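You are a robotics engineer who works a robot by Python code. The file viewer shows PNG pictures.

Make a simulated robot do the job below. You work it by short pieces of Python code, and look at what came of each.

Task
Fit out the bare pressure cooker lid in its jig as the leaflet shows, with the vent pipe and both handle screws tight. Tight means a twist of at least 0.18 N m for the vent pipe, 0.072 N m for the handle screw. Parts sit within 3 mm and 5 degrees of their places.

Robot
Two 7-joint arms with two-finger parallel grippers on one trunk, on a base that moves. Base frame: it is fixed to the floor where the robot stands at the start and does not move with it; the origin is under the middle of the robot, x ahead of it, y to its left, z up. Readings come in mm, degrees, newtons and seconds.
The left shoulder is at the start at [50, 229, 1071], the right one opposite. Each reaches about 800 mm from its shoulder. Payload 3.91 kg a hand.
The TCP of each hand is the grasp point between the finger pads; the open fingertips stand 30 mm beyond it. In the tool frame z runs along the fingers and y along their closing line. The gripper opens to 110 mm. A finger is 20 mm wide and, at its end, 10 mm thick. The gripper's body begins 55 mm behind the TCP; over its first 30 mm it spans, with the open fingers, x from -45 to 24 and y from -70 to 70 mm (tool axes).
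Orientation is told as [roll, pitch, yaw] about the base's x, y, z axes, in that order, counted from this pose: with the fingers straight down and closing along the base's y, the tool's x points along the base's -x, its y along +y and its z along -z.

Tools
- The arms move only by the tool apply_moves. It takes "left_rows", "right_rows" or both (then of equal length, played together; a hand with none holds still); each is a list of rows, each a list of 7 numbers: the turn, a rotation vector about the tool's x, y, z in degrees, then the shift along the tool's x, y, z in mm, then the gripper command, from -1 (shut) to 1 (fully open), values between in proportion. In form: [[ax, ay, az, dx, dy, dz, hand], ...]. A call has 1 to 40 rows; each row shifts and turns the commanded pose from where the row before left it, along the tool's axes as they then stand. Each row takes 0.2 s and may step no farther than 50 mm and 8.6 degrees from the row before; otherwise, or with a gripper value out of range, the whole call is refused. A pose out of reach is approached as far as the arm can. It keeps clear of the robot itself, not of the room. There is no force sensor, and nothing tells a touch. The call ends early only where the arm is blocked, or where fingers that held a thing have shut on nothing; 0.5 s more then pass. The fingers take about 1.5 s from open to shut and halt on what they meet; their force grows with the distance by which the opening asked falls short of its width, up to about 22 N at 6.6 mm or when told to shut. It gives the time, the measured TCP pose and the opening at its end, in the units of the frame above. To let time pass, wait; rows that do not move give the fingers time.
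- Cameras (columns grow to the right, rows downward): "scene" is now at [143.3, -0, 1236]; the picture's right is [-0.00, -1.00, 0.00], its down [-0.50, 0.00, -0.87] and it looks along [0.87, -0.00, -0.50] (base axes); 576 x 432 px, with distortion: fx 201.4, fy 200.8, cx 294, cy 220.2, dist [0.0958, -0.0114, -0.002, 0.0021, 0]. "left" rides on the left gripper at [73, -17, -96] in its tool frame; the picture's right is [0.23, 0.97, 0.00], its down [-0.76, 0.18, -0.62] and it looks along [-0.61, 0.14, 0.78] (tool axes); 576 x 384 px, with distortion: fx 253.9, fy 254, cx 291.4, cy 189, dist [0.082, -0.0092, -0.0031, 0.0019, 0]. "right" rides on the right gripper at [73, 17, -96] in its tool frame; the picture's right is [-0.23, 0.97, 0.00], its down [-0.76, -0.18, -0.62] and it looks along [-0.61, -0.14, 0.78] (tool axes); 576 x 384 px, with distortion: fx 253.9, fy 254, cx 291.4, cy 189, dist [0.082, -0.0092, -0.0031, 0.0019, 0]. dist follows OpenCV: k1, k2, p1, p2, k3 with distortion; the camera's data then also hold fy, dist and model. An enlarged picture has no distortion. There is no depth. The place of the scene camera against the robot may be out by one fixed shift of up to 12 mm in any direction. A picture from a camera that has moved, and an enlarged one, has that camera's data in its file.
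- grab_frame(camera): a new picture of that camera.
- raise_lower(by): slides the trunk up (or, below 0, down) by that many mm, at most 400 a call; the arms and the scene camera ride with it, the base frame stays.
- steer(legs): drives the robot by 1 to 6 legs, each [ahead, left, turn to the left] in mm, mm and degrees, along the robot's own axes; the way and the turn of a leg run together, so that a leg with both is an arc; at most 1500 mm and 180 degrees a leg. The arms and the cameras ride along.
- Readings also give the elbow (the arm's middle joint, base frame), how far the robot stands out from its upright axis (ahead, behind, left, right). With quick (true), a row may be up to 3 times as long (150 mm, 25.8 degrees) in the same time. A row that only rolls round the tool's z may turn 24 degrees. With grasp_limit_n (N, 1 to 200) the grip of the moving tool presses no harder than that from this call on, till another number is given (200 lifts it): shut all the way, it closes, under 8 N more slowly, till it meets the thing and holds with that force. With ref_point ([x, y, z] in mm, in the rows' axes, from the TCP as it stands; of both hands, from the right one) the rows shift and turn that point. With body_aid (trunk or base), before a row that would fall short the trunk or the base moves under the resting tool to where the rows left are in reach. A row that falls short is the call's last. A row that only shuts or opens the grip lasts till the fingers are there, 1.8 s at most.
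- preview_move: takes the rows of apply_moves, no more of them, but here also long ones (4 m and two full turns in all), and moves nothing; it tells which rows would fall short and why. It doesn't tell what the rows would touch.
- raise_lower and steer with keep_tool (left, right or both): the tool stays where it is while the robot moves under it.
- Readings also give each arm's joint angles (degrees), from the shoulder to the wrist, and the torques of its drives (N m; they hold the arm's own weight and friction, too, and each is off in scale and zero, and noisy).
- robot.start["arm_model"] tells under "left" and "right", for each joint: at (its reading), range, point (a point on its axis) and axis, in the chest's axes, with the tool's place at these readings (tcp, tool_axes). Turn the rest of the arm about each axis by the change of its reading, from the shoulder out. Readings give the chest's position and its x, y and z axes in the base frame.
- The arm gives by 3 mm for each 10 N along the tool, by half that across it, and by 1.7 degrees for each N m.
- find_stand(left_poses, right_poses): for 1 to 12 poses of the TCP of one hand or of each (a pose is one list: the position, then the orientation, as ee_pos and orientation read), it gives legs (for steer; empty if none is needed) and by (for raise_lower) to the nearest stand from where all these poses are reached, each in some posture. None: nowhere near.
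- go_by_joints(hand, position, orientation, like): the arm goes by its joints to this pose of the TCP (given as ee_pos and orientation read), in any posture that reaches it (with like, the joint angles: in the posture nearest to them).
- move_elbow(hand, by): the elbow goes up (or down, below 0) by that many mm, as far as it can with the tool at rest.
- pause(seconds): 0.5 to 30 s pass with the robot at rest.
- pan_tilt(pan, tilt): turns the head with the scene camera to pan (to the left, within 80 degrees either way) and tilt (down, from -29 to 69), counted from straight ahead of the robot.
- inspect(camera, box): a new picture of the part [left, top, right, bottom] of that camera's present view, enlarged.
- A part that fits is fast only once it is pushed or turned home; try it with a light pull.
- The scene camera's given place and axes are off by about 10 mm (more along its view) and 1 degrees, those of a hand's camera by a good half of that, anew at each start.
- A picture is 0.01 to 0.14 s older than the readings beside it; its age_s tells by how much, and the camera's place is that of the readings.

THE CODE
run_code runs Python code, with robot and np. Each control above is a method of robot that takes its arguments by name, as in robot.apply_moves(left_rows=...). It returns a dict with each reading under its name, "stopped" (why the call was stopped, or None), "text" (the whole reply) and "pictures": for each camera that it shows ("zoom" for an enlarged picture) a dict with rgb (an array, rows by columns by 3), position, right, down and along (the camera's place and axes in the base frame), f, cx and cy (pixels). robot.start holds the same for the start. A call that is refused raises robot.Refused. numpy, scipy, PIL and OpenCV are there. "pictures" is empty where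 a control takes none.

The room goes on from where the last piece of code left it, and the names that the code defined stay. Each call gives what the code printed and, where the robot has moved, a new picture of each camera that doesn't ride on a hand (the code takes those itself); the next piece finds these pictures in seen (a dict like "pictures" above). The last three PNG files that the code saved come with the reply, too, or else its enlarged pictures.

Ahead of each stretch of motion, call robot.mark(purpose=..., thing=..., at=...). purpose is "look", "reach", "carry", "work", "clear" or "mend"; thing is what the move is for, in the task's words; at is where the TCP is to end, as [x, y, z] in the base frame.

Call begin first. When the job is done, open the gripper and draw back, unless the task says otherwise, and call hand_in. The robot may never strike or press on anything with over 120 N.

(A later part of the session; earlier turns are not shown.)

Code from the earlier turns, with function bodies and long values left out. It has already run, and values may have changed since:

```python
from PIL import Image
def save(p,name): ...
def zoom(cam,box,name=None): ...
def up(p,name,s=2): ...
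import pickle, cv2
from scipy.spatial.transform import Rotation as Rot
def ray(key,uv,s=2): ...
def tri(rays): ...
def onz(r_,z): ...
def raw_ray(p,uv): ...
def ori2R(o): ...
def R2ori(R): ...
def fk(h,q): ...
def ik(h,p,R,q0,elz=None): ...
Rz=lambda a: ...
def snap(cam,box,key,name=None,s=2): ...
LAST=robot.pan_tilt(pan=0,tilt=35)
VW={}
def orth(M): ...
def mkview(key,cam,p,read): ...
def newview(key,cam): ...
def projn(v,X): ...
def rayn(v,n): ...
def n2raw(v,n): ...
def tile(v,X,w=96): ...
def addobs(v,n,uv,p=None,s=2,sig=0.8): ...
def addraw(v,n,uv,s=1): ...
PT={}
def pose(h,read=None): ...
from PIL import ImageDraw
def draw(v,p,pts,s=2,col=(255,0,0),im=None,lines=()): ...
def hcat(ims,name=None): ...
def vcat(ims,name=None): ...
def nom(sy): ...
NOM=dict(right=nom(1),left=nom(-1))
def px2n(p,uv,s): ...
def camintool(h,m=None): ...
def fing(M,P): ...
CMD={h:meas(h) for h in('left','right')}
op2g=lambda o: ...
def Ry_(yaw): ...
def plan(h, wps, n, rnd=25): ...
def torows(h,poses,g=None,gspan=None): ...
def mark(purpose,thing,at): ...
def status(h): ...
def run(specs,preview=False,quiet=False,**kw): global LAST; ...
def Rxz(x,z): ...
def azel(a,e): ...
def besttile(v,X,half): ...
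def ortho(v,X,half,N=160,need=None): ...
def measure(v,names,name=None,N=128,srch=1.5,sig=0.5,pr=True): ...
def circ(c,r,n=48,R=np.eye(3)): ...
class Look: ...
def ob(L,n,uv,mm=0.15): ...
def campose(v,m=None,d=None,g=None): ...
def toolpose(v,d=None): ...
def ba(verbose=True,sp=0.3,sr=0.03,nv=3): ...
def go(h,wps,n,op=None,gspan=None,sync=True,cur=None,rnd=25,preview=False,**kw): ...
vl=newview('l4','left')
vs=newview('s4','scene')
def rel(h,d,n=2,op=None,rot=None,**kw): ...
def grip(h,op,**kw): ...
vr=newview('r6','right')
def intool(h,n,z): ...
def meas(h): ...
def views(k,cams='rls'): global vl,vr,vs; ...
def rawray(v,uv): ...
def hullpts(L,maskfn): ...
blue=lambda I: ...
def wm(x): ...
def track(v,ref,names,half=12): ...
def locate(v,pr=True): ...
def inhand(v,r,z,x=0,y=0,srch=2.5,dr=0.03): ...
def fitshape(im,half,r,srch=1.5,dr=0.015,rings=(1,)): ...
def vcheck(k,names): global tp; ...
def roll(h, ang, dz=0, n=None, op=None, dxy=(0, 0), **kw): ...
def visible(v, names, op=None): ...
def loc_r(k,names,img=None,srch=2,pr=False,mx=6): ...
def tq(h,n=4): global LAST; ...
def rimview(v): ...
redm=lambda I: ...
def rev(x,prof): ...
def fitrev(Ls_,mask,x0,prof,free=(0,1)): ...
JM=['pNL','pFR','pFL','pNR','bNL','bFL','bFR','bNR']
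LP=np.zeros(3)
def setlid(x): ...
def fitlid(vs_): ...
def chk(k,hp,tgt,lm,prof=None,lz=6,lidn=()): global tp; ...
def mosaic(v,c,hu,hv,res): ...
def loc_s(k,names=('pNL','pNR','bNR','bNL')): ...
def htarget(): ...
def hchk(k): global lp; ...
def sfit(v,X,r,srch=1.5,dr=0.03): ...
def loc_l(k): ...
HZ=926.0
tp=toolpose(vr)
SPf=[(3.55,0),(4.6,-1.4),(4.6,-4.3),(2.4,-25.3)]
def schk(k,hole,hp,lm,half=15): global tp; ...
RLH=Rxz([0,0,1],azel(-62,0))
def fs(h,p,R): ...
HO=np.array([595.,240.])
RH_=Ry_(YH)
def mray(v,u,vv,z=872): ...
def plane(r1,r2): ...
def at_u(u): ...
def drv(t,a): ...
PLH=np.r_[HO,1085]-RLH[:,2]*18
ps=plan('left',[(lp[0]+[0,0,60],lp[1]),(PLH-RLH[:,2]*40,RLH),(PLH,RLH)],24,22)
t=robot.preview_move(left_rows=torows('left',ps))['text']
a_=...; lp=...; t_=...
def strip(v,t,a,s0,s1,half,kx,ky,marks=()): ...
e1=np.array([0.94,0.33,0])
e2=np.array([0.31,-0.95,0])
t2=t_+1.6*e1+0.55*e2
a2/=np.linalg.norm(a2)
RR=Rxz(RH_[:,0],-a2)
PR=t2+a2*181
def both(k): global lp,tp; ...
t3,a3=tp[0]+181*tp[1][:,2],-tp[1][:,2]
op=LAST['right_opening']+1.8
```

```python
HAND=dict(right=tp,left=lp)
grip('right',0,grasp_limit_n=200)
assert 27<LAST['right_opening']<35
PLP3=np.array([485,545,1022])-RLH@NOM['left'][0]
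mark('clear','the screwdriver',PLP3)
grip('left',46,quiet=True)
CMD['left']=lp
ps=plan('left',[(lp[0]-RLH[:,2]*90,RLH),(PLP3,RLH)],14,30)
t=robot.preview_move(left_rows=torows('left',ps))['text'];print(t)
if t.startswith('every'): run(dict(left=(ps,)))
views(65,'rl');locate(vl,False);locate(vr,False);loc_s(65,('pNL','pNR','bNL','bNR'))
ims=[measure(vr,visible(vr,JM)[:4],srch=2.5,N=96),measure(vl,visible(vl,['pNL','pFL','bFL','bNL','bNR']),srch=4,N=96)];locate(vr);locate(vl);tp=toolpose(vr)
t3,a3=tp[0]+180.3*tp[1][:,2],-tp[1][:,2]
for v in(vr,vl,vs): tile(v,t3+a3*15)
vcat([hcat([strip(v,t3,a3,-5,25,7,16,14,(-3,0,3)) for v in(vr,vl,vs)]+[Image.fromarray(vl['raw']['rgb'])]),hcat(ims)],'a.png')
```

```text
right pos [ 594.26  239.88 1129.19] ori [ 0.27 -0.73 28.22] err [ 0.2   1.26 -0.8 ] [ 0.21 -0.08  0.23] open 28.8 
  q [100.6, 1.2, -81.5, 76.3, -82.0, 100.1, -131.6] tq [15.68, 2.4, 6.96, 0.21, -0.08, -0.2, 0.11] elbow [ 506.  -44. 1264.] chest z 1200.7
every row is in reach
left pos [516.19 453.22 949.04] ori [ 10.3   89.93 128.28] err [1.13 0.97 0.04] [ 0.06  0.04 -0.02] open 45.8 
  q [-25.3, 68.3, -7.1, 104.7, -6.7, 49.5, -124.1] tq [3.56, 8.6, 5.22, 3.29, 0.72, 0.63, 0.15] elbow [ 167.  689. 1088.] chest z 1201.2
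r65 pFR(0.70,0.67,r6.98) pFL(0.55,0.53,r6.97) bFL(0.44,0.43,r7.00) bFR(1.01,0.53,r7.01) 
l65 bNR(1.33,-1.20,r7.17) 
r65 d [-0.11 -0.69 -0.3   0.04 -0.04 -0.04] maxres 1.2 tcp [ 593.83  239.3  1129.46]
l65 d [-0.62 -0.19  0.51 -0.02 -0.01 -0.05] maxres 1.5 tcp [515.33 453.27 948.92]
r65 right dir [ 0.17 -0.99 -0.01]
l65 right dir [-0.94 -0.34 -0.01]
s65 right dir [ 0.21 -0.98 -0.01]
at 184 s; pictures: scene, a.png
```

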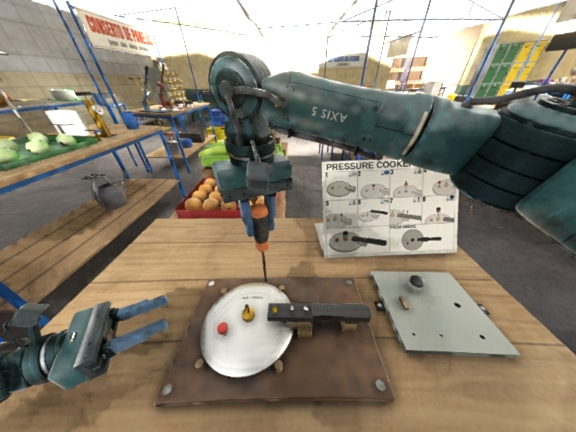

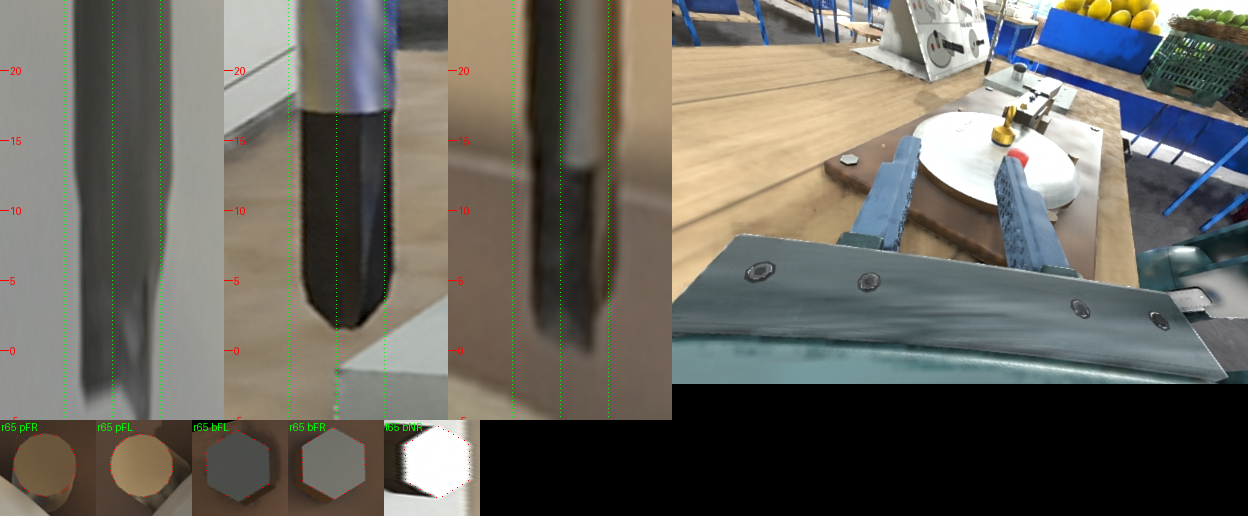

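```python
TIP=np.array([0.65,-0.6,178.8])
R1=Ry_(38);T=np.r_[PT['h1'][:2]+[0,-0.3],937.5]-R1@TIP
mark('carry','the screwdriver',T-[0,0,7])
go('right',[(T+[0,0,6],R1),(T,R1)],9,cur=tp,rnd=8)
VL0=vl;Look(vl,PT['pinb']+[0,0,24],12);Look(vl,[542.4,275.1,943],12)
def loc_l(k):
    views(k,'l');r=VL0;vl['d']=np.r_[r['pos']+r['d'][:3]-vl['pos'],r['d'][3:]]
def dchk(k,hole,ztop,half=9,cross=False):
    global tp
    views(k,'r');locate(vr,False);measure(vr,visible(vr,JM)[:3],srch=2.5,pr=False);locate(vr);tp=toolpose(vr)
    loc_l(k);loc_s(k,('pNL','pNR','bNR'))
    X=tp[0]+tp[1]@TIP;Hd=np.r_[PT[hole][:2],ztop];print('tip-head',X-Hd)
    Ls=[Look(v,Hd+[0,0,1],half,340,1).dots(rev(Hd,SPf[:3])).dots(rev(X,[(0.6,0),(2.9,4)]),(0,255,0)).dots(circ(np.r_[Hd[:2],HZ],2.87),(0,255,255)) for v in(vl,vs,vr)]
    ims=[L.im for L in Ls]
    if cross: ims.append(Image.fromarray(ortho(vr,Hd,6,340)))
    hcat(ims,'a.png');return Ls
dchk(66,'h1',933.3,cross=True);
```

```text
right pos [ 542.81  181.41 1116.74] ori [-0.09 -0.28 37.63] err [-0.1  -0.23  0.44] [ 0.1  -0.28 -0.37] open 28.8 
  q [98.3, 13.6, -80.1, 98.1, -80.4, 100.4, -131.5] tq [14.54, 0.76, 7.35, -0.27, -0.07, -0.21, 0.05] elbow [ 504. -108. 1252.] chest z 1200.7
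Traceback (most recent call last):
  File "code97", line 6, in <module>
    VL0=vl;Look(vl,PT['pinb']+[0,0,24],12);Look(vl,[542.4,275.1,943],12)
           ~~~~^^^^^^^^^^^^^^^^^^^^^^^^^^^
  File "code19", line 13, in __init__
    u=n*p['f']+[p['cx'],p['cy']]
        ~^^^^^
TypeError: 'NoneType' object is not subscriptable
at 187 s; pictures: scene
```

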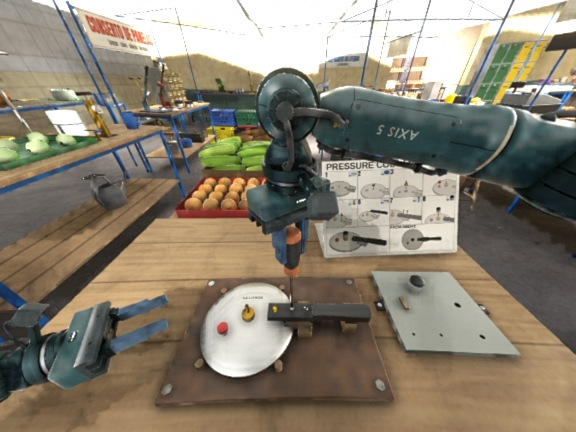

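```python
def loc_l(k):
    views(k,'l');r=VL0;vl['d']=np.r_[r['pos']+r['d'][:3]-vl['pos'],r['d'][3:]]
def dchk(k,hole,ztop,half=9,cross=False):
    global tp
    views(k,'r');locate(vr,False);measure(vr,visible(vr,JM)[:3],srch=2.5,pr=False);locate(vr);tp=toolpose(vr)
    loc_l(k);loc_s(k,('pNL','pNR','bNR'))
    X=tp[0]+tp[1]@TIP;Hd=np.r_[PT[hole][:2],ztop];print('tip-head',X-Hd)
    Ls=[Look(v,Hd+[0,0,1],half,340,1).dots(rev(Hd,SPf[:3])).dots(rev(X,[(0.6,0),(2.9,4)]),(0,255,0)).dots(circ(np.r_[Hd[:2],HZ],2.87),(0,255,255)) for v in(vl,vs,vr)]
    ims=[L.im for L in Ls]
    if cross: ims.append(Image.fromarray(ortho(vr,Hd,6,340)))
    hcat(ims,'a.png');return Ls
dchk(66,'h1',933.3,cross=True);
```

```text
r66 d [ 0.3   0.06 -0.5  -0.07  0.06 -0.03] maxres 1.2 tcp [ 542.71  180.74 1115.98]
tip-head [ 0.67 -0.93  3.88]
at 187 s; pictures: a.png
```

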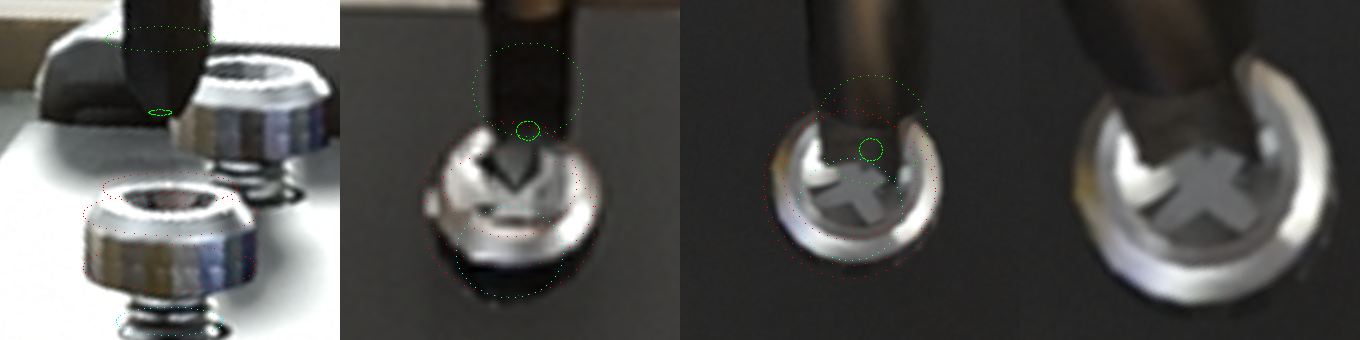

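```python
VL0['d'][2]+=0.65
mark('work','the first handle screw',T-[0,0,10])
p,R=CMD['right'];R2=R@Rz(11)
go('right',[(p+[-0.3,0.5,-2],R2),(p+[-0.3,0.5,-7.5],R2)],7,sync=False,rnd=1)
dchk(67,'h1',933.3);
```

```text
right pos [ 542.92  181.83 1109.71] ori [-0.14 -0.39 26.66] err [ 0.31 -0.3   0.91] [ 0.05 -0.41 -0.34] open 28.8 
  q [98.1, 13.8, -81.0, 98.7, -80.8, 99.4, -120.3] tq [13.8, 1.59, 6.55, 0.02, 0.01, 0.0, 0.06] elbow [ 501. -112. 1247.] chest z 1200.7
r67 d [-0.05 -0.02  0.71 -0.04 -0.01  0.04] maxres 1.1 tcp [ 542.31  181.57 1109.62]
tip-head [ 0.44 -0.16 -2.48]
at 188 s; pictures: scene, a.png
```

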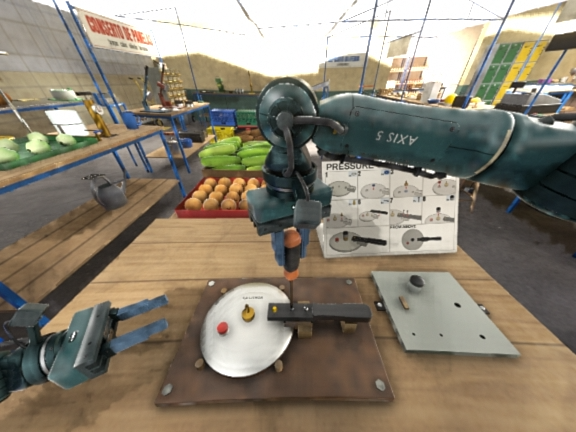

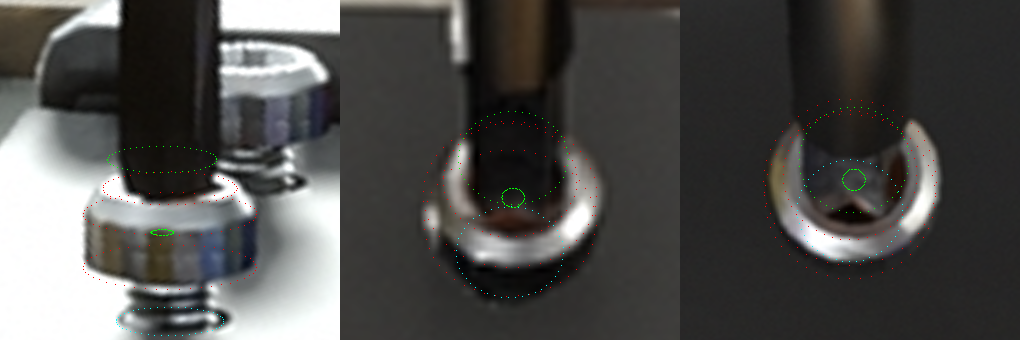

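```python
TIP=np.array([0.95,-0.5,178.8])
def drive(ang,dz=0,pre=0,post=0,n=None,h='right',**kw):
    # roll about the screwdriver's tip; pre/post: sink before/after (negative lifts)
    n=n or int(np.ceil(abs(ang)/23.5))+1; w=np.ones(n)
    if n>2: w[0]=w[-1]=.5
    s=np.cumsum(w)/w.sum(); p,R=CMD[h]; e=TIP*[1,1,0]; poses=[]
    if pre:
        k=2 if abs(pre)>3 else 1; poses+=[(p-[0,0,pre*(i+1)/k],R) for i in range(k)]; p=p-[0,0,pre]
    poses+=[(p+R@e-R@Rz(ang*t)@e-[0,0,dz*t],R@Rz(ang*t)) for t in s]
    if post:
        p,R=poses[-1]; poses+=[(p-[0,0,post*t],R) for t in(.35,.7,1)]
    run({h:(poses,)},**kw)
drive(45,0.1,pre=1.5)
dchk(68,'h1',933.3);
```

```text
right pos [ 543.51  181.34 1109.61] ori [  0.12  -0.51 -18.23] err [ 0.46 -0.1   2.41] [-0.05 -0.52 -0.23] open 28.8 
  q [100.5, 14.0, -83.8, 98.6, -79.0, 97.1, -75.9] tq [13.08, 1.16, 5.76, 0.4, 0.19, 0.15, 0.18] elbow [ 499. -112. 1259.] chest z 1201.2
r68 d [-0.93  0.58  0.63 -0.03  0.05  0.05] maxres 2.1 tcp [ 542.32  181.07 1109.42]
tip-head [-0.02 -0.37 -2.69]
at 189 s; pictures: scene, a.png
```

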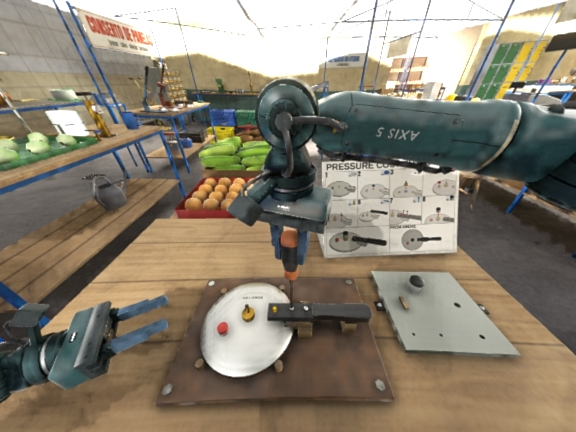

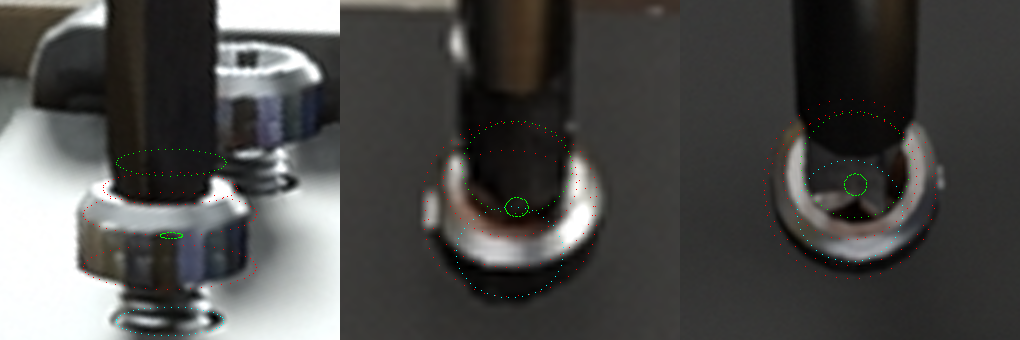

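```python
PT['pintop']=PT['pinb']+[0.3,0,24];PT['venttop']=np.r_[PT['stud'][:2],943];PT['Hcorner']=np.array([526.7,231.5,926])
VLR=VW['l67']
def loc_l(k):
    views(k,'l');r=VLR;vl['d']=np.r_[r['pos']+r['d'][:3]-vl['pos'],r['d'][3:]];track(vl,VLR,['pintop','Hcorner'],7);locate(vl,False)
drive(230,0.5)
dchk(69,'h1',932.7);
```

```text
right pos [ 541.04  182.36 1107.24] ori [ -0.13   0.48 112.07] err [-0.13  0.4   0.54] [-0.39 -0.3   0.07] open 28.8 
  q [117.6, 12.8, -102.7, 98.6, -64.4, 81.0, 148.7] tq [13.48, 1.61, 5.91, -1.08, 0.0, -0.16, 0.15] elbow [ 473. -108. 1338.] chest z 1199.4
r69 d [-0.05  1.13  1.3   0.   -0.01  0.11] maxres 1.9 tcp [ 540.9   182.63 1108.08]
tip-head [-0.02 -0.23 -3.4 ]
at 192 s; pictures: scene, a.png
```

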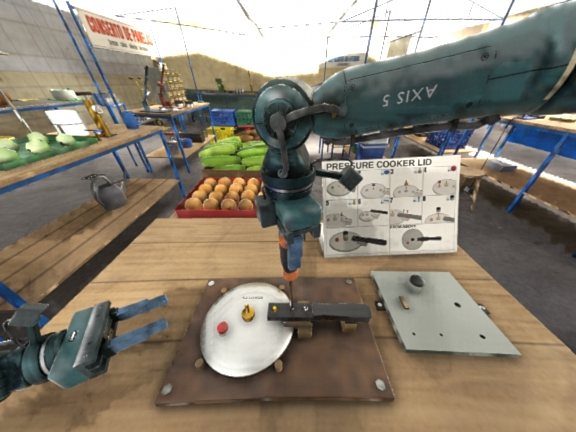

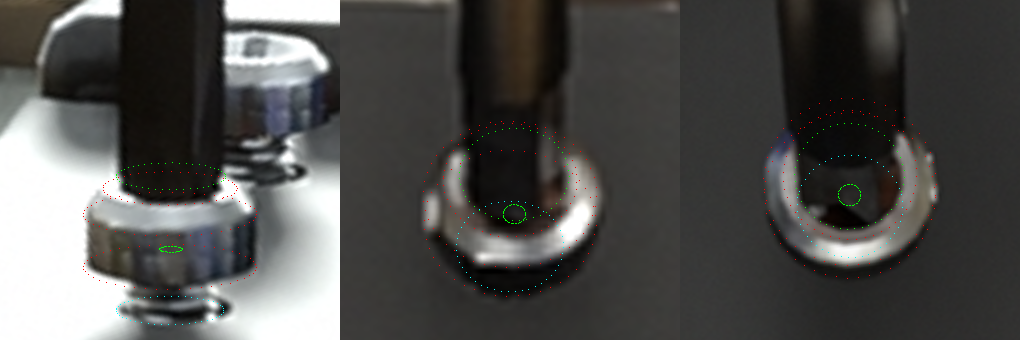

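```python
drive(-270,0,pre=-6)
dchk(70,'h1',932.5);
```

```text
right pos [ 541.8   182.77 1112.5 ] ori [-0.17 -0.25 21.99] err [-0.89  0.69 -0.2 ] [-0.06 -0.3  -0.01] open 28.8 
  q [97.6, 13.4, -79.9, 98.4, -81.1, 100.5, -115.5] tq [15.22, 1.81, 7.41, 0.27, -0.01, -0.16, 0.15] elbow [ 502. -111. 1244.] chest z 1200.2
r70 d [-0.06 -1.13 -0.38 -0.04 -0.03  0.02] maxres 0.8 tcp [ 541.69  182.3  1112.55]
tip-head [-0.93  0.13  1.26]
at 195 s; pictures: scene, a.png
```

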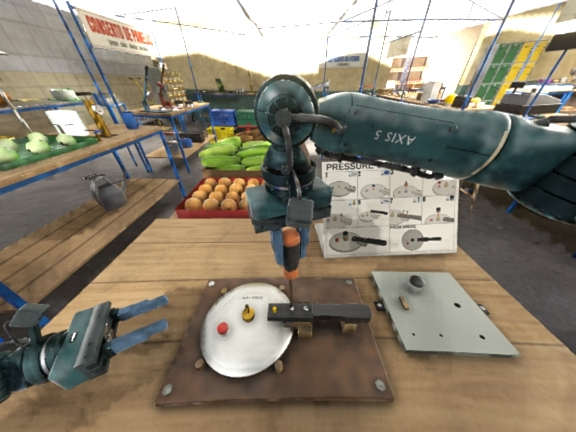

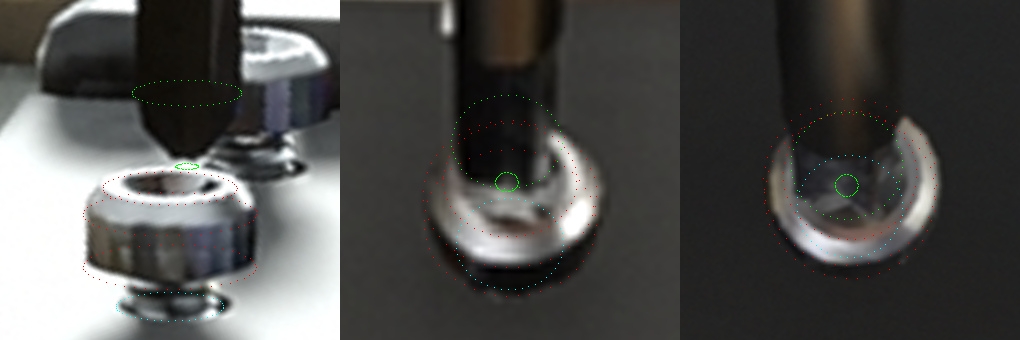

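```python
TIP[2]=178.5
def setin(dxy,dz):
    p,R=CMD['right'];run({'right':([(p+np.r_[dxy,-dz*f_],R) for f_ in(.15,.55,1)],)},quiet=True)
setin([0.8,-0.4],6.2)
drive(270,0.7)
dchk(71,'h1',931.9);im1=Image.open('a.png').copy()
```

```text
right pos [ 541.04  182.41 1106.85] ori [ -0.07   0.19 111.69] err [-0.93  0.85  1.05] [-0.15 -0.14 -0.31] open 28.8 
  q [115.8, 13.2, -100.9, 98.5, -65.9, 82.4, 149.6] tq [13.01, 1.71, 6.03, -1.17, -0.14, -0.14, 0.17] elbow [ 477. -109. 1329.] chest z 1198.6
r71 d [-0.17 -0.55  0.37 -0.01 -0.05  0.1 ] maxres 1.1 tcp [ 541.49  181.99 1107.44]
tip-head [ 0.05 -0.25 -2.95]
at 199 s; pictures: scene, a.png
```

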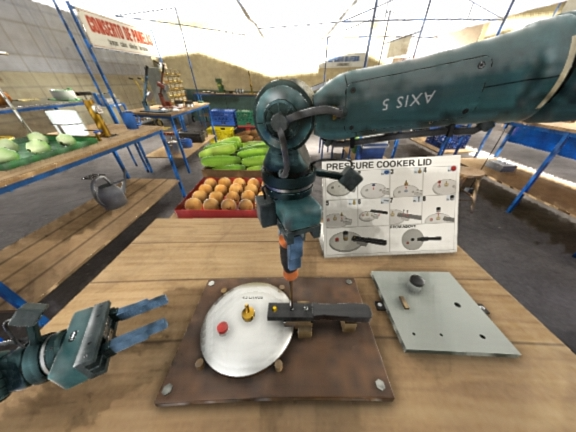

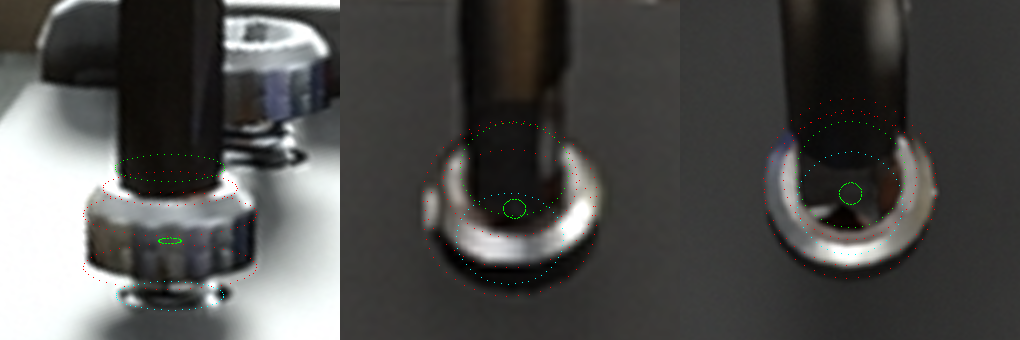

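```python
def tipoff(k,hole,ztop):
    global tp
    views(k,'r');locate(vr,False);measure(vr,visible(vr,JM)[:3],srch=2.5,pr=False);locate(vr,False);tp=toolpose(vr)
    e=tp[0]+tp[1]@TIP-np.r_[PT[hole][:2]+[0,-0.25],ztop];print('tip off',e);return e
def stroke(k,hole,ztop,ang=270,back=270):
    drive(-back,0,pre=-6.3,quiet=True)
    e=tipoff(k,hole,ztop);assert np.hypot(*e[:2])<2 and 0<e[2]<4
    setin(-0.7*e[:2],e[2]+2.7+2.3)
    if ang: drive(ang,ang/360*0.8)
stroke(72,'h1',931.95)
assert LAST['right_joint torques'][6]<0.3
stroke(73,'h1',931.35)
dchk(74,'h1',930.75);
```

```text
tip off [0.45 0.47 1.38]
right pos [ 541.34  182.4  1106.24] ori [ -0.31   0.27 111.53] err [-0.32  1.17  1.12] [-0.14 -0.39 -0.47] open 28.8 
  q [114.3, 13.5, -99.3, 98.7, -67.3, 83.7, 150.6] tq [13.04, 2.23, 5.6, -0.78, 0.05, -0.2, 0.16] elbow [ 482. -111. 1323.] chest z 1198.5
tip off [-0.71 -0.54  1.72]
right pos [ 541.99  182.31 1105.83] ori [ -0.15   0.22 111.54] err [-0.16  0.7   1.74] [-0.14 -0.22 -0.46] open 28.8 
  q [116.4, 13.1, -101.9, 98.6, -65.4, 81.5, 149.4] tq [12.85, 1.26, 5.86, -0.77, 0.09, -0.13, 0.11] elbow [ 475. -109. 1336.] chest z 1200.9
r74 d [-0.73 -0.7   0.03 -0.    0.05  0.03] maxres 1.2 tcp [ 541.24  182.15 1106.3 ]
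tip-head [-0.   -0.06 -2.95]
at 214 s; pictures: scene, a.png
```

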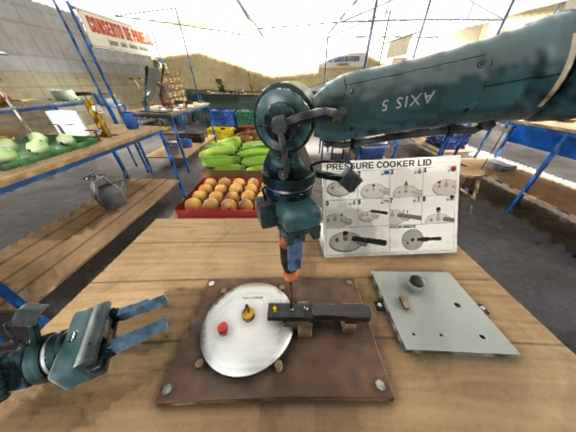

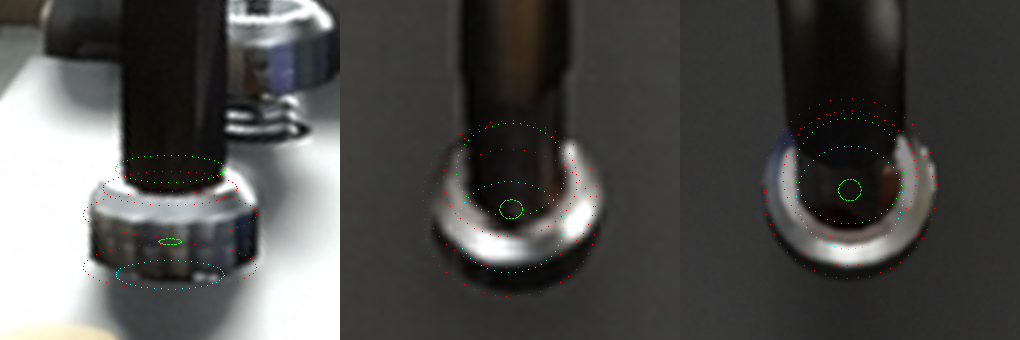

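```python
def steps(L,thr=0.27):
    tot=0
    for a_ in L:
        drive(a_,a_/360*0.8,n=int(np.ceil(a_/23.5)),quiet=True);tot+=a_
        t=LAST['right_joint torques'][6]
        print(tot,t,LAST['right_opening'],np.degrees(Rot.from_matrix(pose('right')[1]@CMD['right'][1].T).as_rotvec())[2].round(2),(pose('right')[0]-CMD['right'][0])[2].round(1))
        if t>thr or LAST['stopped']: return True
    return False
stroke(75,'h1',930.85,ang=0)
print(steps([180,45,45]))
dchk(76,'h1',930.25);
```

```text
tip off [0.68 0.25 1.41]
Traceback (most recent call last):
  File "code105", line 11, in <module>
    print(steps([180,45,45]))
          ~~~~~^^^^^^^^^^^^^
  File "code105", line 5, in steps
    drive(a_,a_/360*0.8,n=int(np.ceil(a_/23.5)),quiet=True);tot+=a_
    ~~~~~^^^^^^^^^^^^^^^^^^^^^^^^^^^^^^^^^^^^^^^^^^^^^^^^^^
  File "code100", line 13, in drive
    run({h:(poses,)},**kw)
    ~~~^^^^^^^^^^^^^^^^^^^
  File "code16", line 40, in run
    LAST=robot.apply_moves(**a,**kw)
Refused: row 2 steps farther than a row can; nothing moved
at 218 s; pictures: scene, 1029_zoom.png, 1030_zoom.png
```

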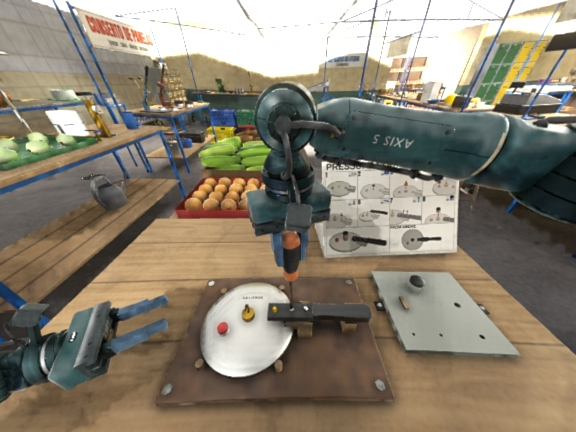

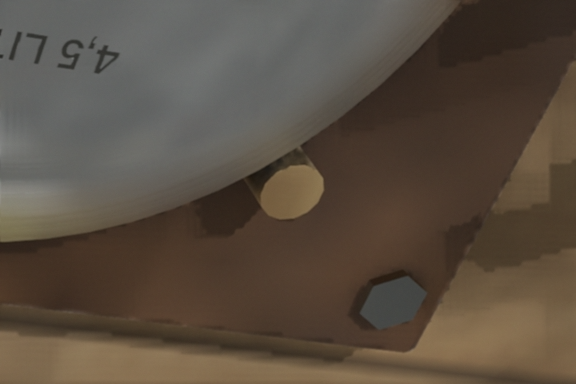

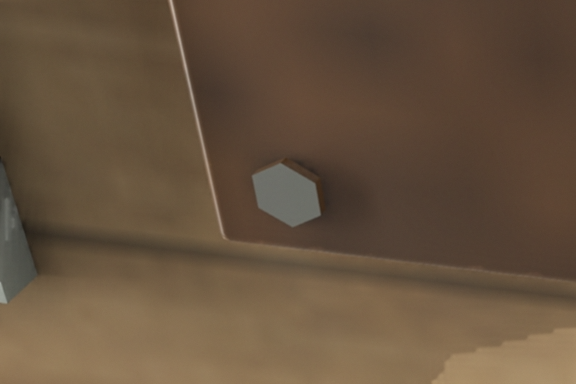

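```python
def steps(L,thr=0.27):
    tot=0
    for a_ in L:
        drive(a_,a_/360*0.8,n=int(np.ceil(a_/23.5)) if a_<47 else None,quiet=True);tot+=a_
        t=LAST['right_joint torques'][6]
        print(tot,t,LAST['right_opening'],np.degrees(Rot.from_matrix(pose('right')[1]@CMD['right'][1].T).as_rotvec())[2].round(2),(pose('right')[0]-CMD['right'][0])[2].round(1))
        if t>thr or LAST['stopped']: return True
    return False
print(steps([180,45,45]))
dchk(76,'h1',930.25);
```

```text
180 0.17 28.8 -0.5 2.4
225 0.15 28.8 -0.5 1.5
270 0.18 28.8 -0.4 1.8
False
r76 d [-0.25 -0.42  0.72 -0.02  0.03  0.12] maxres 1.7 tcp [ 541.78  182.91 1105.72]
tip-head [ 0.14 -0.01 -3.02]
at 222 s; pictures: scene, a.png
```

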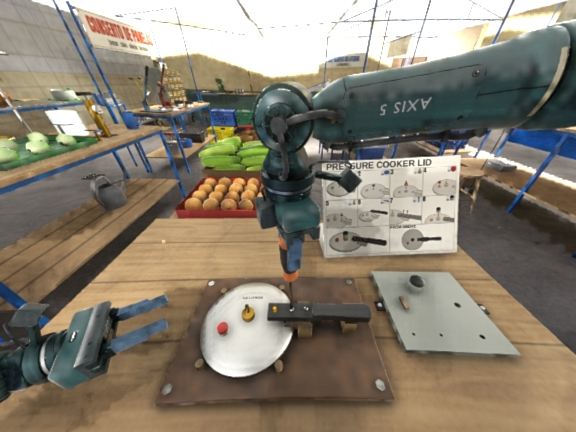

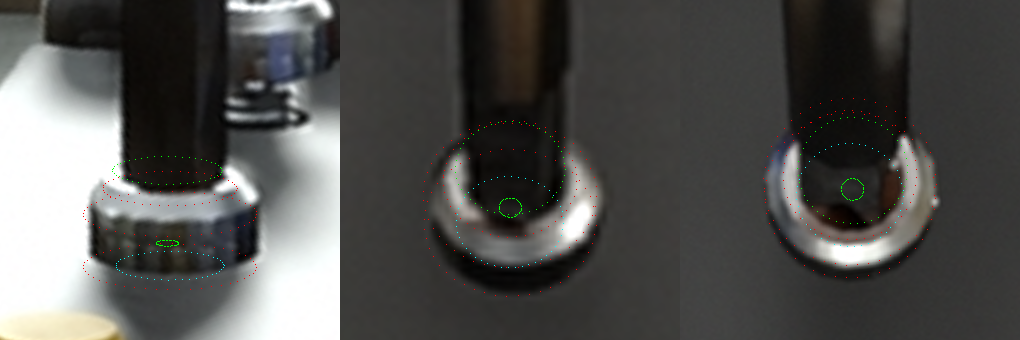

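```python
def series(keys,hole,z=931,half=6.5,N=330):
    ims=[]
    for k in keys:
        L=Look(VW[k],np.r_[PT[hole][:2]+[-2,0],z],half,N,1.0,fresh=False);d=ImageDraw.Draw(L.im)
        for y in range(0,N,25): d.line([0,y,6,y],fill=(255,0,0))
        ims.append(L.im)
    return hcat(ims,'a.png')
series(['l69','l71','l74','l76'],'h1');
```

```text
at 222 s; pictures: a.png
```

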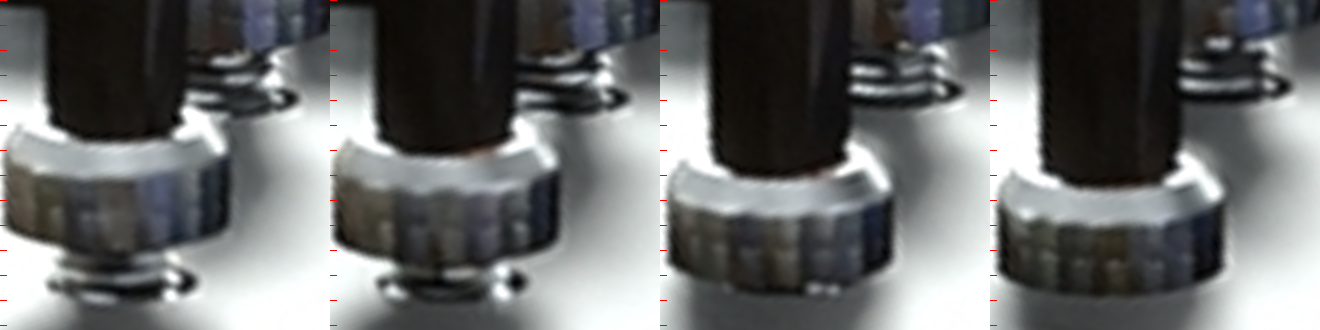

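```python
def stroke(k,hole,ztop,ang=270,back=270,pre=2.3,lift=6.3):
    drive(-back,0,pre=-lift,quiet=True)
    e=tipoff(k,hole,ztop);assert np.hypot(*e[:2])<2 and 0<e[2]<4.5
    setin(-0.5*e[:2],e[2]+2.7+pre)
    if ang: drive(ang,ang/360*0.8)
stroke(77,'h1',930.3,ang=0,back=180,pre=4.5)
print(steps([45,22,22,22,22,22,22],0.26))
dchk(78,'h1',930.15);
```

```text
tip off [-0.4   1.16  2.08]
45 0.19 28.8 -0.2 5.0
67 0.2 28.8 -0.0 5.0
89 0.28 28.8 0.1 5.3
True
r78 d [-0.09  0.26  0.11 -0.   -0.01 -0.08] maxres 1.3 tcp [ 541.24  181.11 1105.28]
tip-head [-0.38  0.07 -3.37]
at 228 s; pictures: scene, a.png
```

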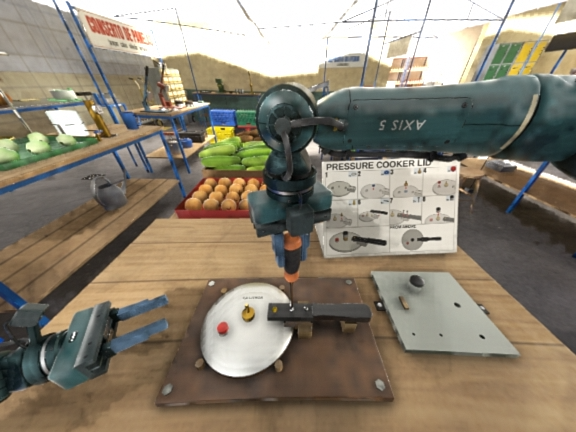

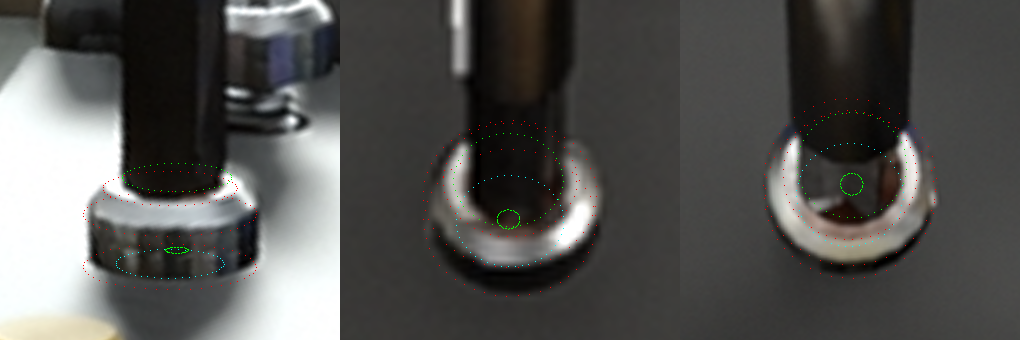

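```python
print(tq('right',3))
print(steps([8],0.5),tq('right',2))
dchk(79,'h1',930.15);
```

```text
[0.28, 0.17, 0.18]
8 0.31 28.8 0.3 5.3
False [0.24, 0.21]
r79 d [ 0.45 -0.19  0.66 -0.02  0.01  0.01] maxres 0.4 tcp [ 540.73  180.97 1105.31]
tip-head [-0.41 -0.02 -3.33]
at 231 s; pictures: scene, a.png
```

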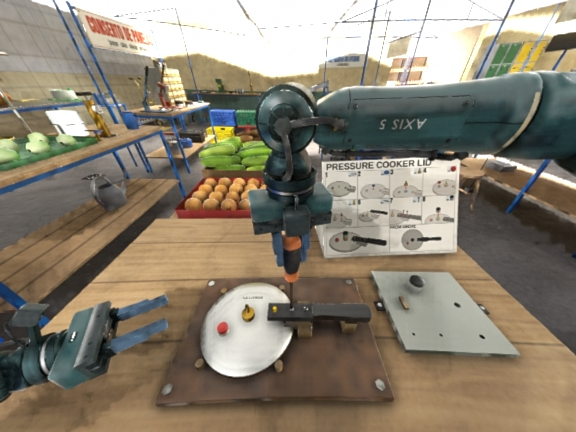

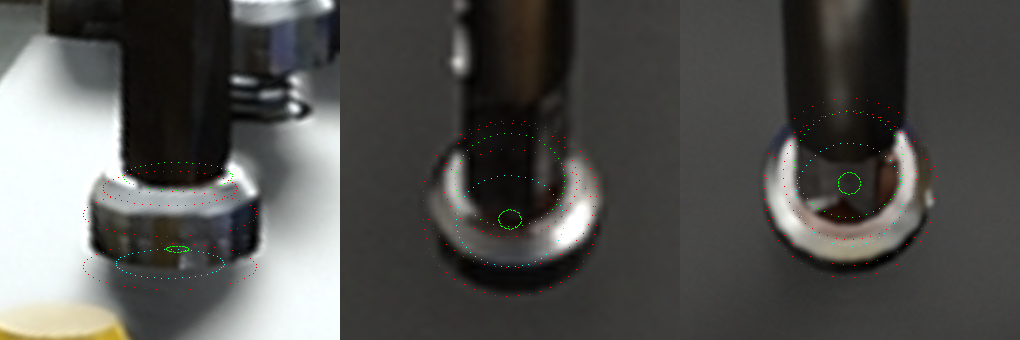

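```python
print(steps([12],0.5),tq('right',1))
dchk(80,'h1',930.15);
```

```text
12 0.42 28.8 0.3 5.2
False [0.36]
r80 d [0.85 0.31 0.96 0.07 0.04 0.08] maxres 1.0 tcp [ 540.36  181.13 1105.28]
tip-head [-0.44 -0.03 -3.36]
at 232 s; pictures: scene, a.png
```

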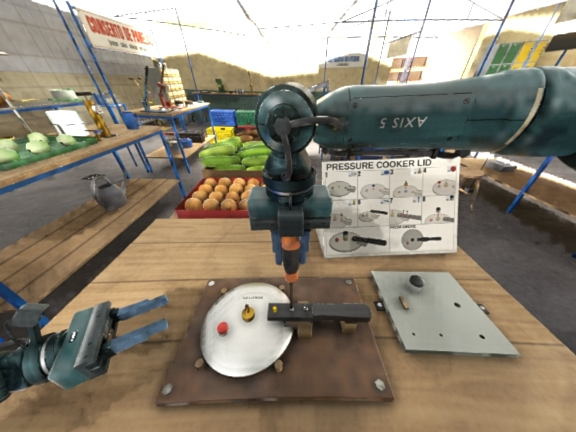

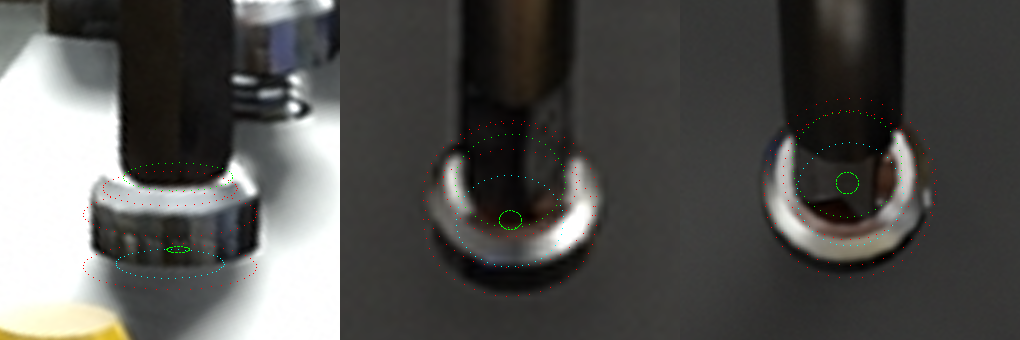

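```python
TIP[2]=178.0
mark('carry','the screwdriver',[543,151,1109])
p,R=CMD['right'];e=TIP*[1,1,0];ang=-166
poses=[(p+[0,0,6],R),(p+[0,0,12],R)]
s=np.cumsum([.5]+[1]*7+[.5])/8
d=PT['h2']-PT['h1']
poses+=[(p+[0,0,12+3.5*min(1,3*t)]+R@e-R@Rz(ang*t)@e+d*t,R@Rz(ang*t)) for t in s]
run({'right':(poses,)})
dchk(81,'h2',933.3,cross=True);
```

```text
Traceback (most recent call last):
  File "code111", line 9, in <module>
    run({'right':(poses,)})
    ~~~^^^^^^^^^^^^^^^^^^^^
  File "code16", line 40, in run
    LAST=robot.apply_moves(**a,**kw)
Refused: row 3 steps farther than a row can; nothing moved
at 232 s; pictures: scene
```

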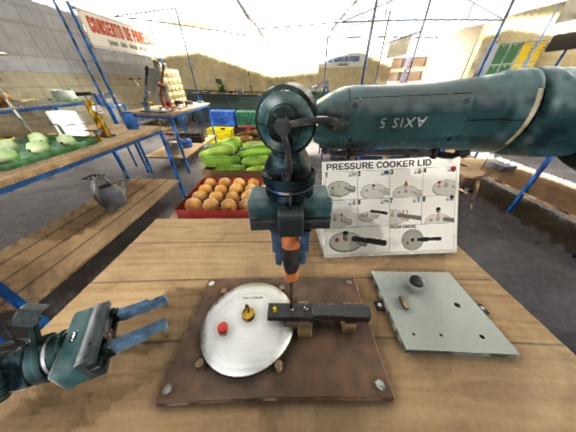

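```python
poses=[(p+[0,0,6],R),(p+[0,0,12],R)]
for a_,t in zip([8,16.5,25,33.5,57,80.5,104,127.5,151,166],[.15,.5,.85,1,1,1,1,1,1,1]):
    poses.append((p+[0,0,12+3.5*min(1,3*t)]+R@e-R@Rz(-a_)@e+d*t,R@Rz(-a_)))
run({'right':(poses,)})
dchk(81,'h2',933.3,cross=True);
```

```text
right pos [ 543.16  150.34 1116.43] ori [  0.     0.08 -11.14] err [-0.75 -0.15  0.79] [ 0.02  0.07 -0.14] open 28.8 
  q [97.6, 18.7, -79.2, 101.7, -80.0, 101.4, -84.1] tq [14.66, 1.93, 7.65, 0.11, -0.09, -0.3, 0.12] elbow [ 500. -139. 1246.] chest z 1200.9
r81 d [ 0.48  1.07 -0.08  0.08 -0.01  0.03] maxres 1.3 tcp [ 543.44  151.21 1116.34]
track poor pintop 0.7256782
tip-head [-0.74 -0.18  5.05]
at 235 s; pictures: scene, a.png
```

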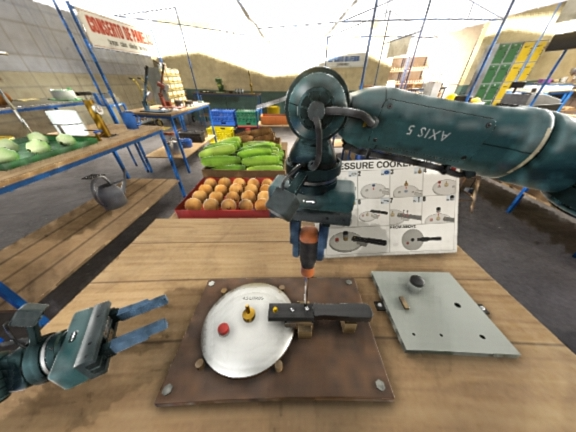

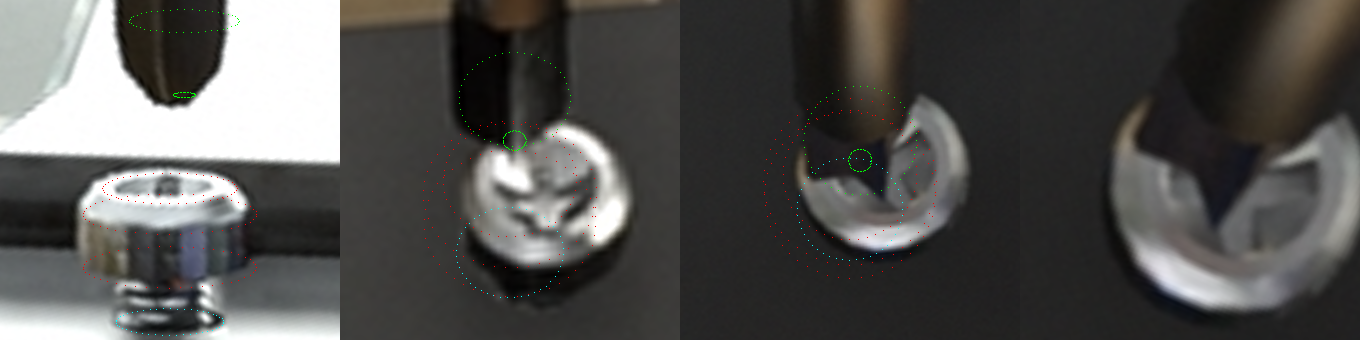

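```python
for v in(vs,vr):
    print(v['key'],'pin',sfit(v,PT['pinb']+[0.3,0,24],3,3),'vent',sfit(v,np.r_[PT['stud'][:2],943],2.5,3),'s1',sfit(v,np.r_[PT['h1'][:2],930.2],3.551,3,.015),'s2',sfit(v,np.r_[PT['h2'][:2],933.3],3.551,3,.015))
hcat([mosaic(vs,[543,200,930],25,100,5).rotate(90,expand=True)],'a.png')
Look(vl,[543,200,915],32,340,2.4).im.save('b.png')
```

```text
s81 pin [-0.66 -1.81  3.1 ] vent [-1.19 -2.08  2.52] s1 [-0.47 -1.84  3.55] s2 [-0.23 -1.85  3.56]
r81 pin [-0.72 -1.87  3.07] vent [-1.01 -2.02  2.56] s1 [-0.45 -1.84  3.56] s2 [-2.   -0.82  3.55]
at 235 s; pictures: a.png, b.png
```

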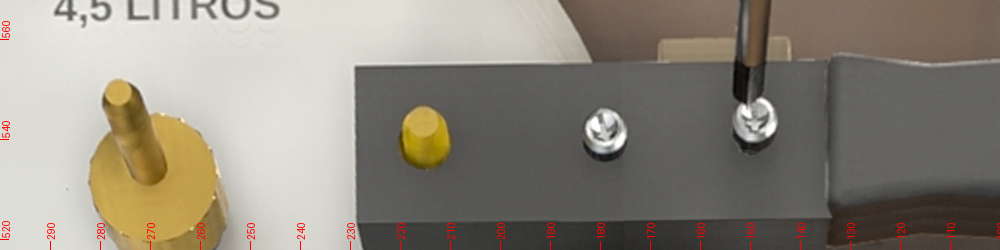

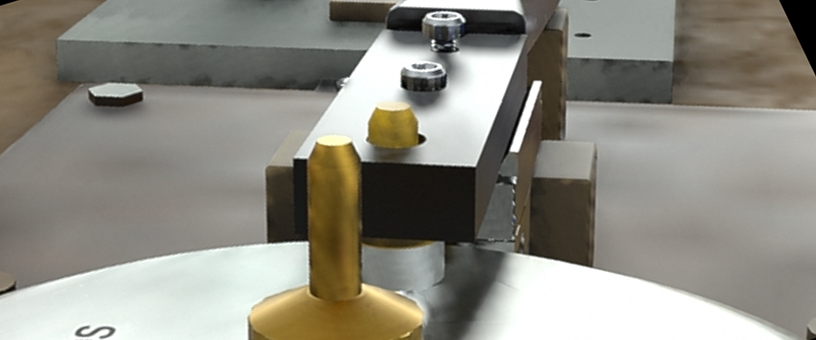

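```python
setlid(LP+[-1.1,-1.8,0.42])
ims=[]
for v,X in((vr,np.r_[PT['h1'][:2],930.2]),(vs,np.r_[PT['h1'][:2],930.2]),(vs,np.r_[PT['h2'][:2],933.3]),(VW['s61'],np.r_[PT['h2'][:2]+[0.2,1.7],933.3])):
    I=Image.fromarray(ortho(v,X,5,330));d_=ImageDraw.Draw(I)
    for a_ in range(0,360,10):
        c,s_=np.cos(np.radians(a_)),np.sin(np.radians(a_));r0=140 if a_%90 else 120
        d_.line([165-r0*s_,165-r0*c,165-150*s_,165-150*c],fill=(255,0,0))
    ims.append(I)
hcat(ims,'a.png');print(campose(vr)[0],campose(vs)[0])
```

```text
[ 480.36  187.06 1207.41] [ 293.26  172.22 1331.94]
at 235 s; pictures: a.png
```

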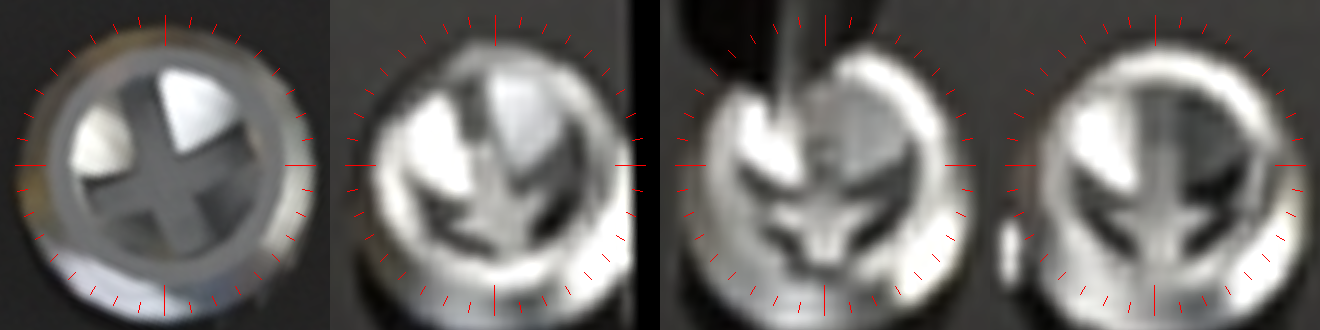

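```python
TIP[2]=178.4
mark('work','the second handle screw',[543,149,1106])
p,R=CMD['right'];R2=R@Rz(4)
go('right',[(p+[0.6,-1.5,-3],R2),(p+[0.6,-1.5,-9.2],R2)],6,sync=False,rnd=1)
VLR=VW['l81']
PT['pintop']=PT['pinb']+[0.3,0,24];PT['Hcorner']=np.array([526.,229.7,926])
dchk(82,'h2',933.3);
```

```text
right pos [ 544.18  150.13 1110.43] ori [ -0.2   -0.09 -15.12] err [-0.34  1.14  4.  ] [-0.21 -0.04 -0.12] open 28.8 
  q [97.2, 19.0, -79.9, 102.2, -80.7, 100.8, -80.3] tq [14.04, 0.97, 6.52, 0.64, -0.19, -0.21, 0.21] elbow [ 496. -142. 1242.] chest z 1201.0
r82 d [-0.09 -0.2  -0.02 -0.03  0.02  0.02] maxres 1.1 tcp [ 543.94  150.05 1109.84]
tip-head [ 0.16 -0.21 -1.86]
at 236 s; pictures: scene, a.png
```

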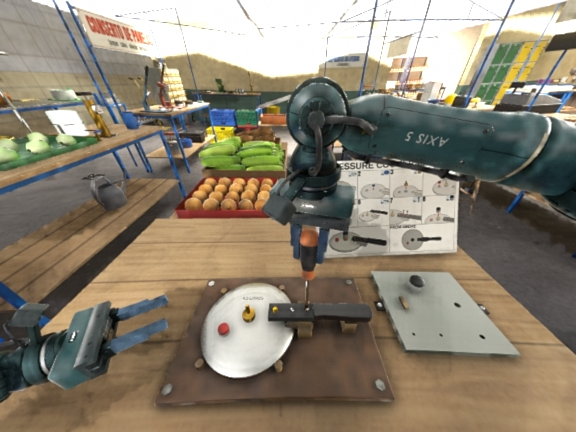

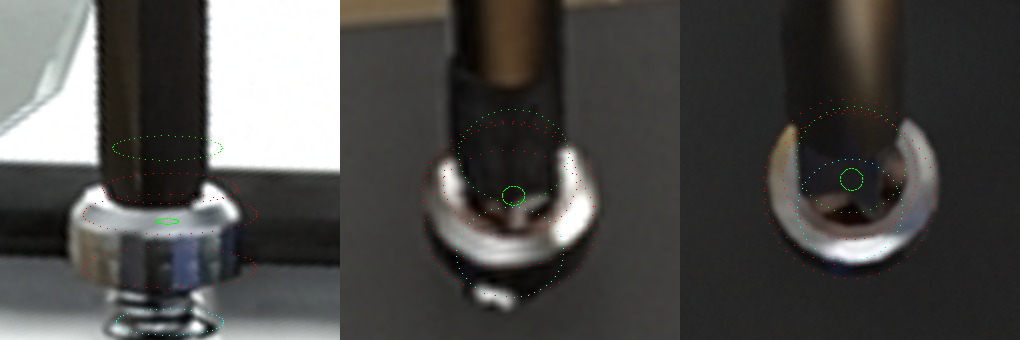

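```python
drive(240,0.2)
stroke(83,'h2',932.75,lift=7)
dchk(84,'h2',932.15);
```

```text
right pos [ 542.25  150.96 1107.78] ori [  0.05   0.27 104.61] err [-0.48  1.42  1.54] [-0.28 -0.02 -0.39] open 28.8 
  q [112.8, 19.2, -97.7, 102.5, -69.1, 85.9, 156.6] tq [13.89, 2.12, 6.99, -0.81, 0.04, -0.27, 0.11] elbow [ 479. -141. 1314.] chest z 1201.0
tip off [0.79 0.67 3.33]
right pos [ 542.5   151.81 1107.66] ori [ -0.15   0.27 104.62] err [0.17 2.61 3.35] [-0.23 -0.21 -0.38] open 28.8 
  q [117.4, 18.4, -103.0, 102.7, -65.4, 81.5, 154.8] tq [13.12, 1.19, 5.69, -0.98, 0.1, -0.11, 0.18] elbow [ 469. -136. 1336.] chest z 1200.1
r84 d [-1.36 -0.42  0.   -0.03  0.   -0.01] maxres 1.4 tcp [ 541.74  151.12 1107.57]
tip-head [ 0.17  0.26 -2.97]
at 247 s; pictures: scene, a.png
```

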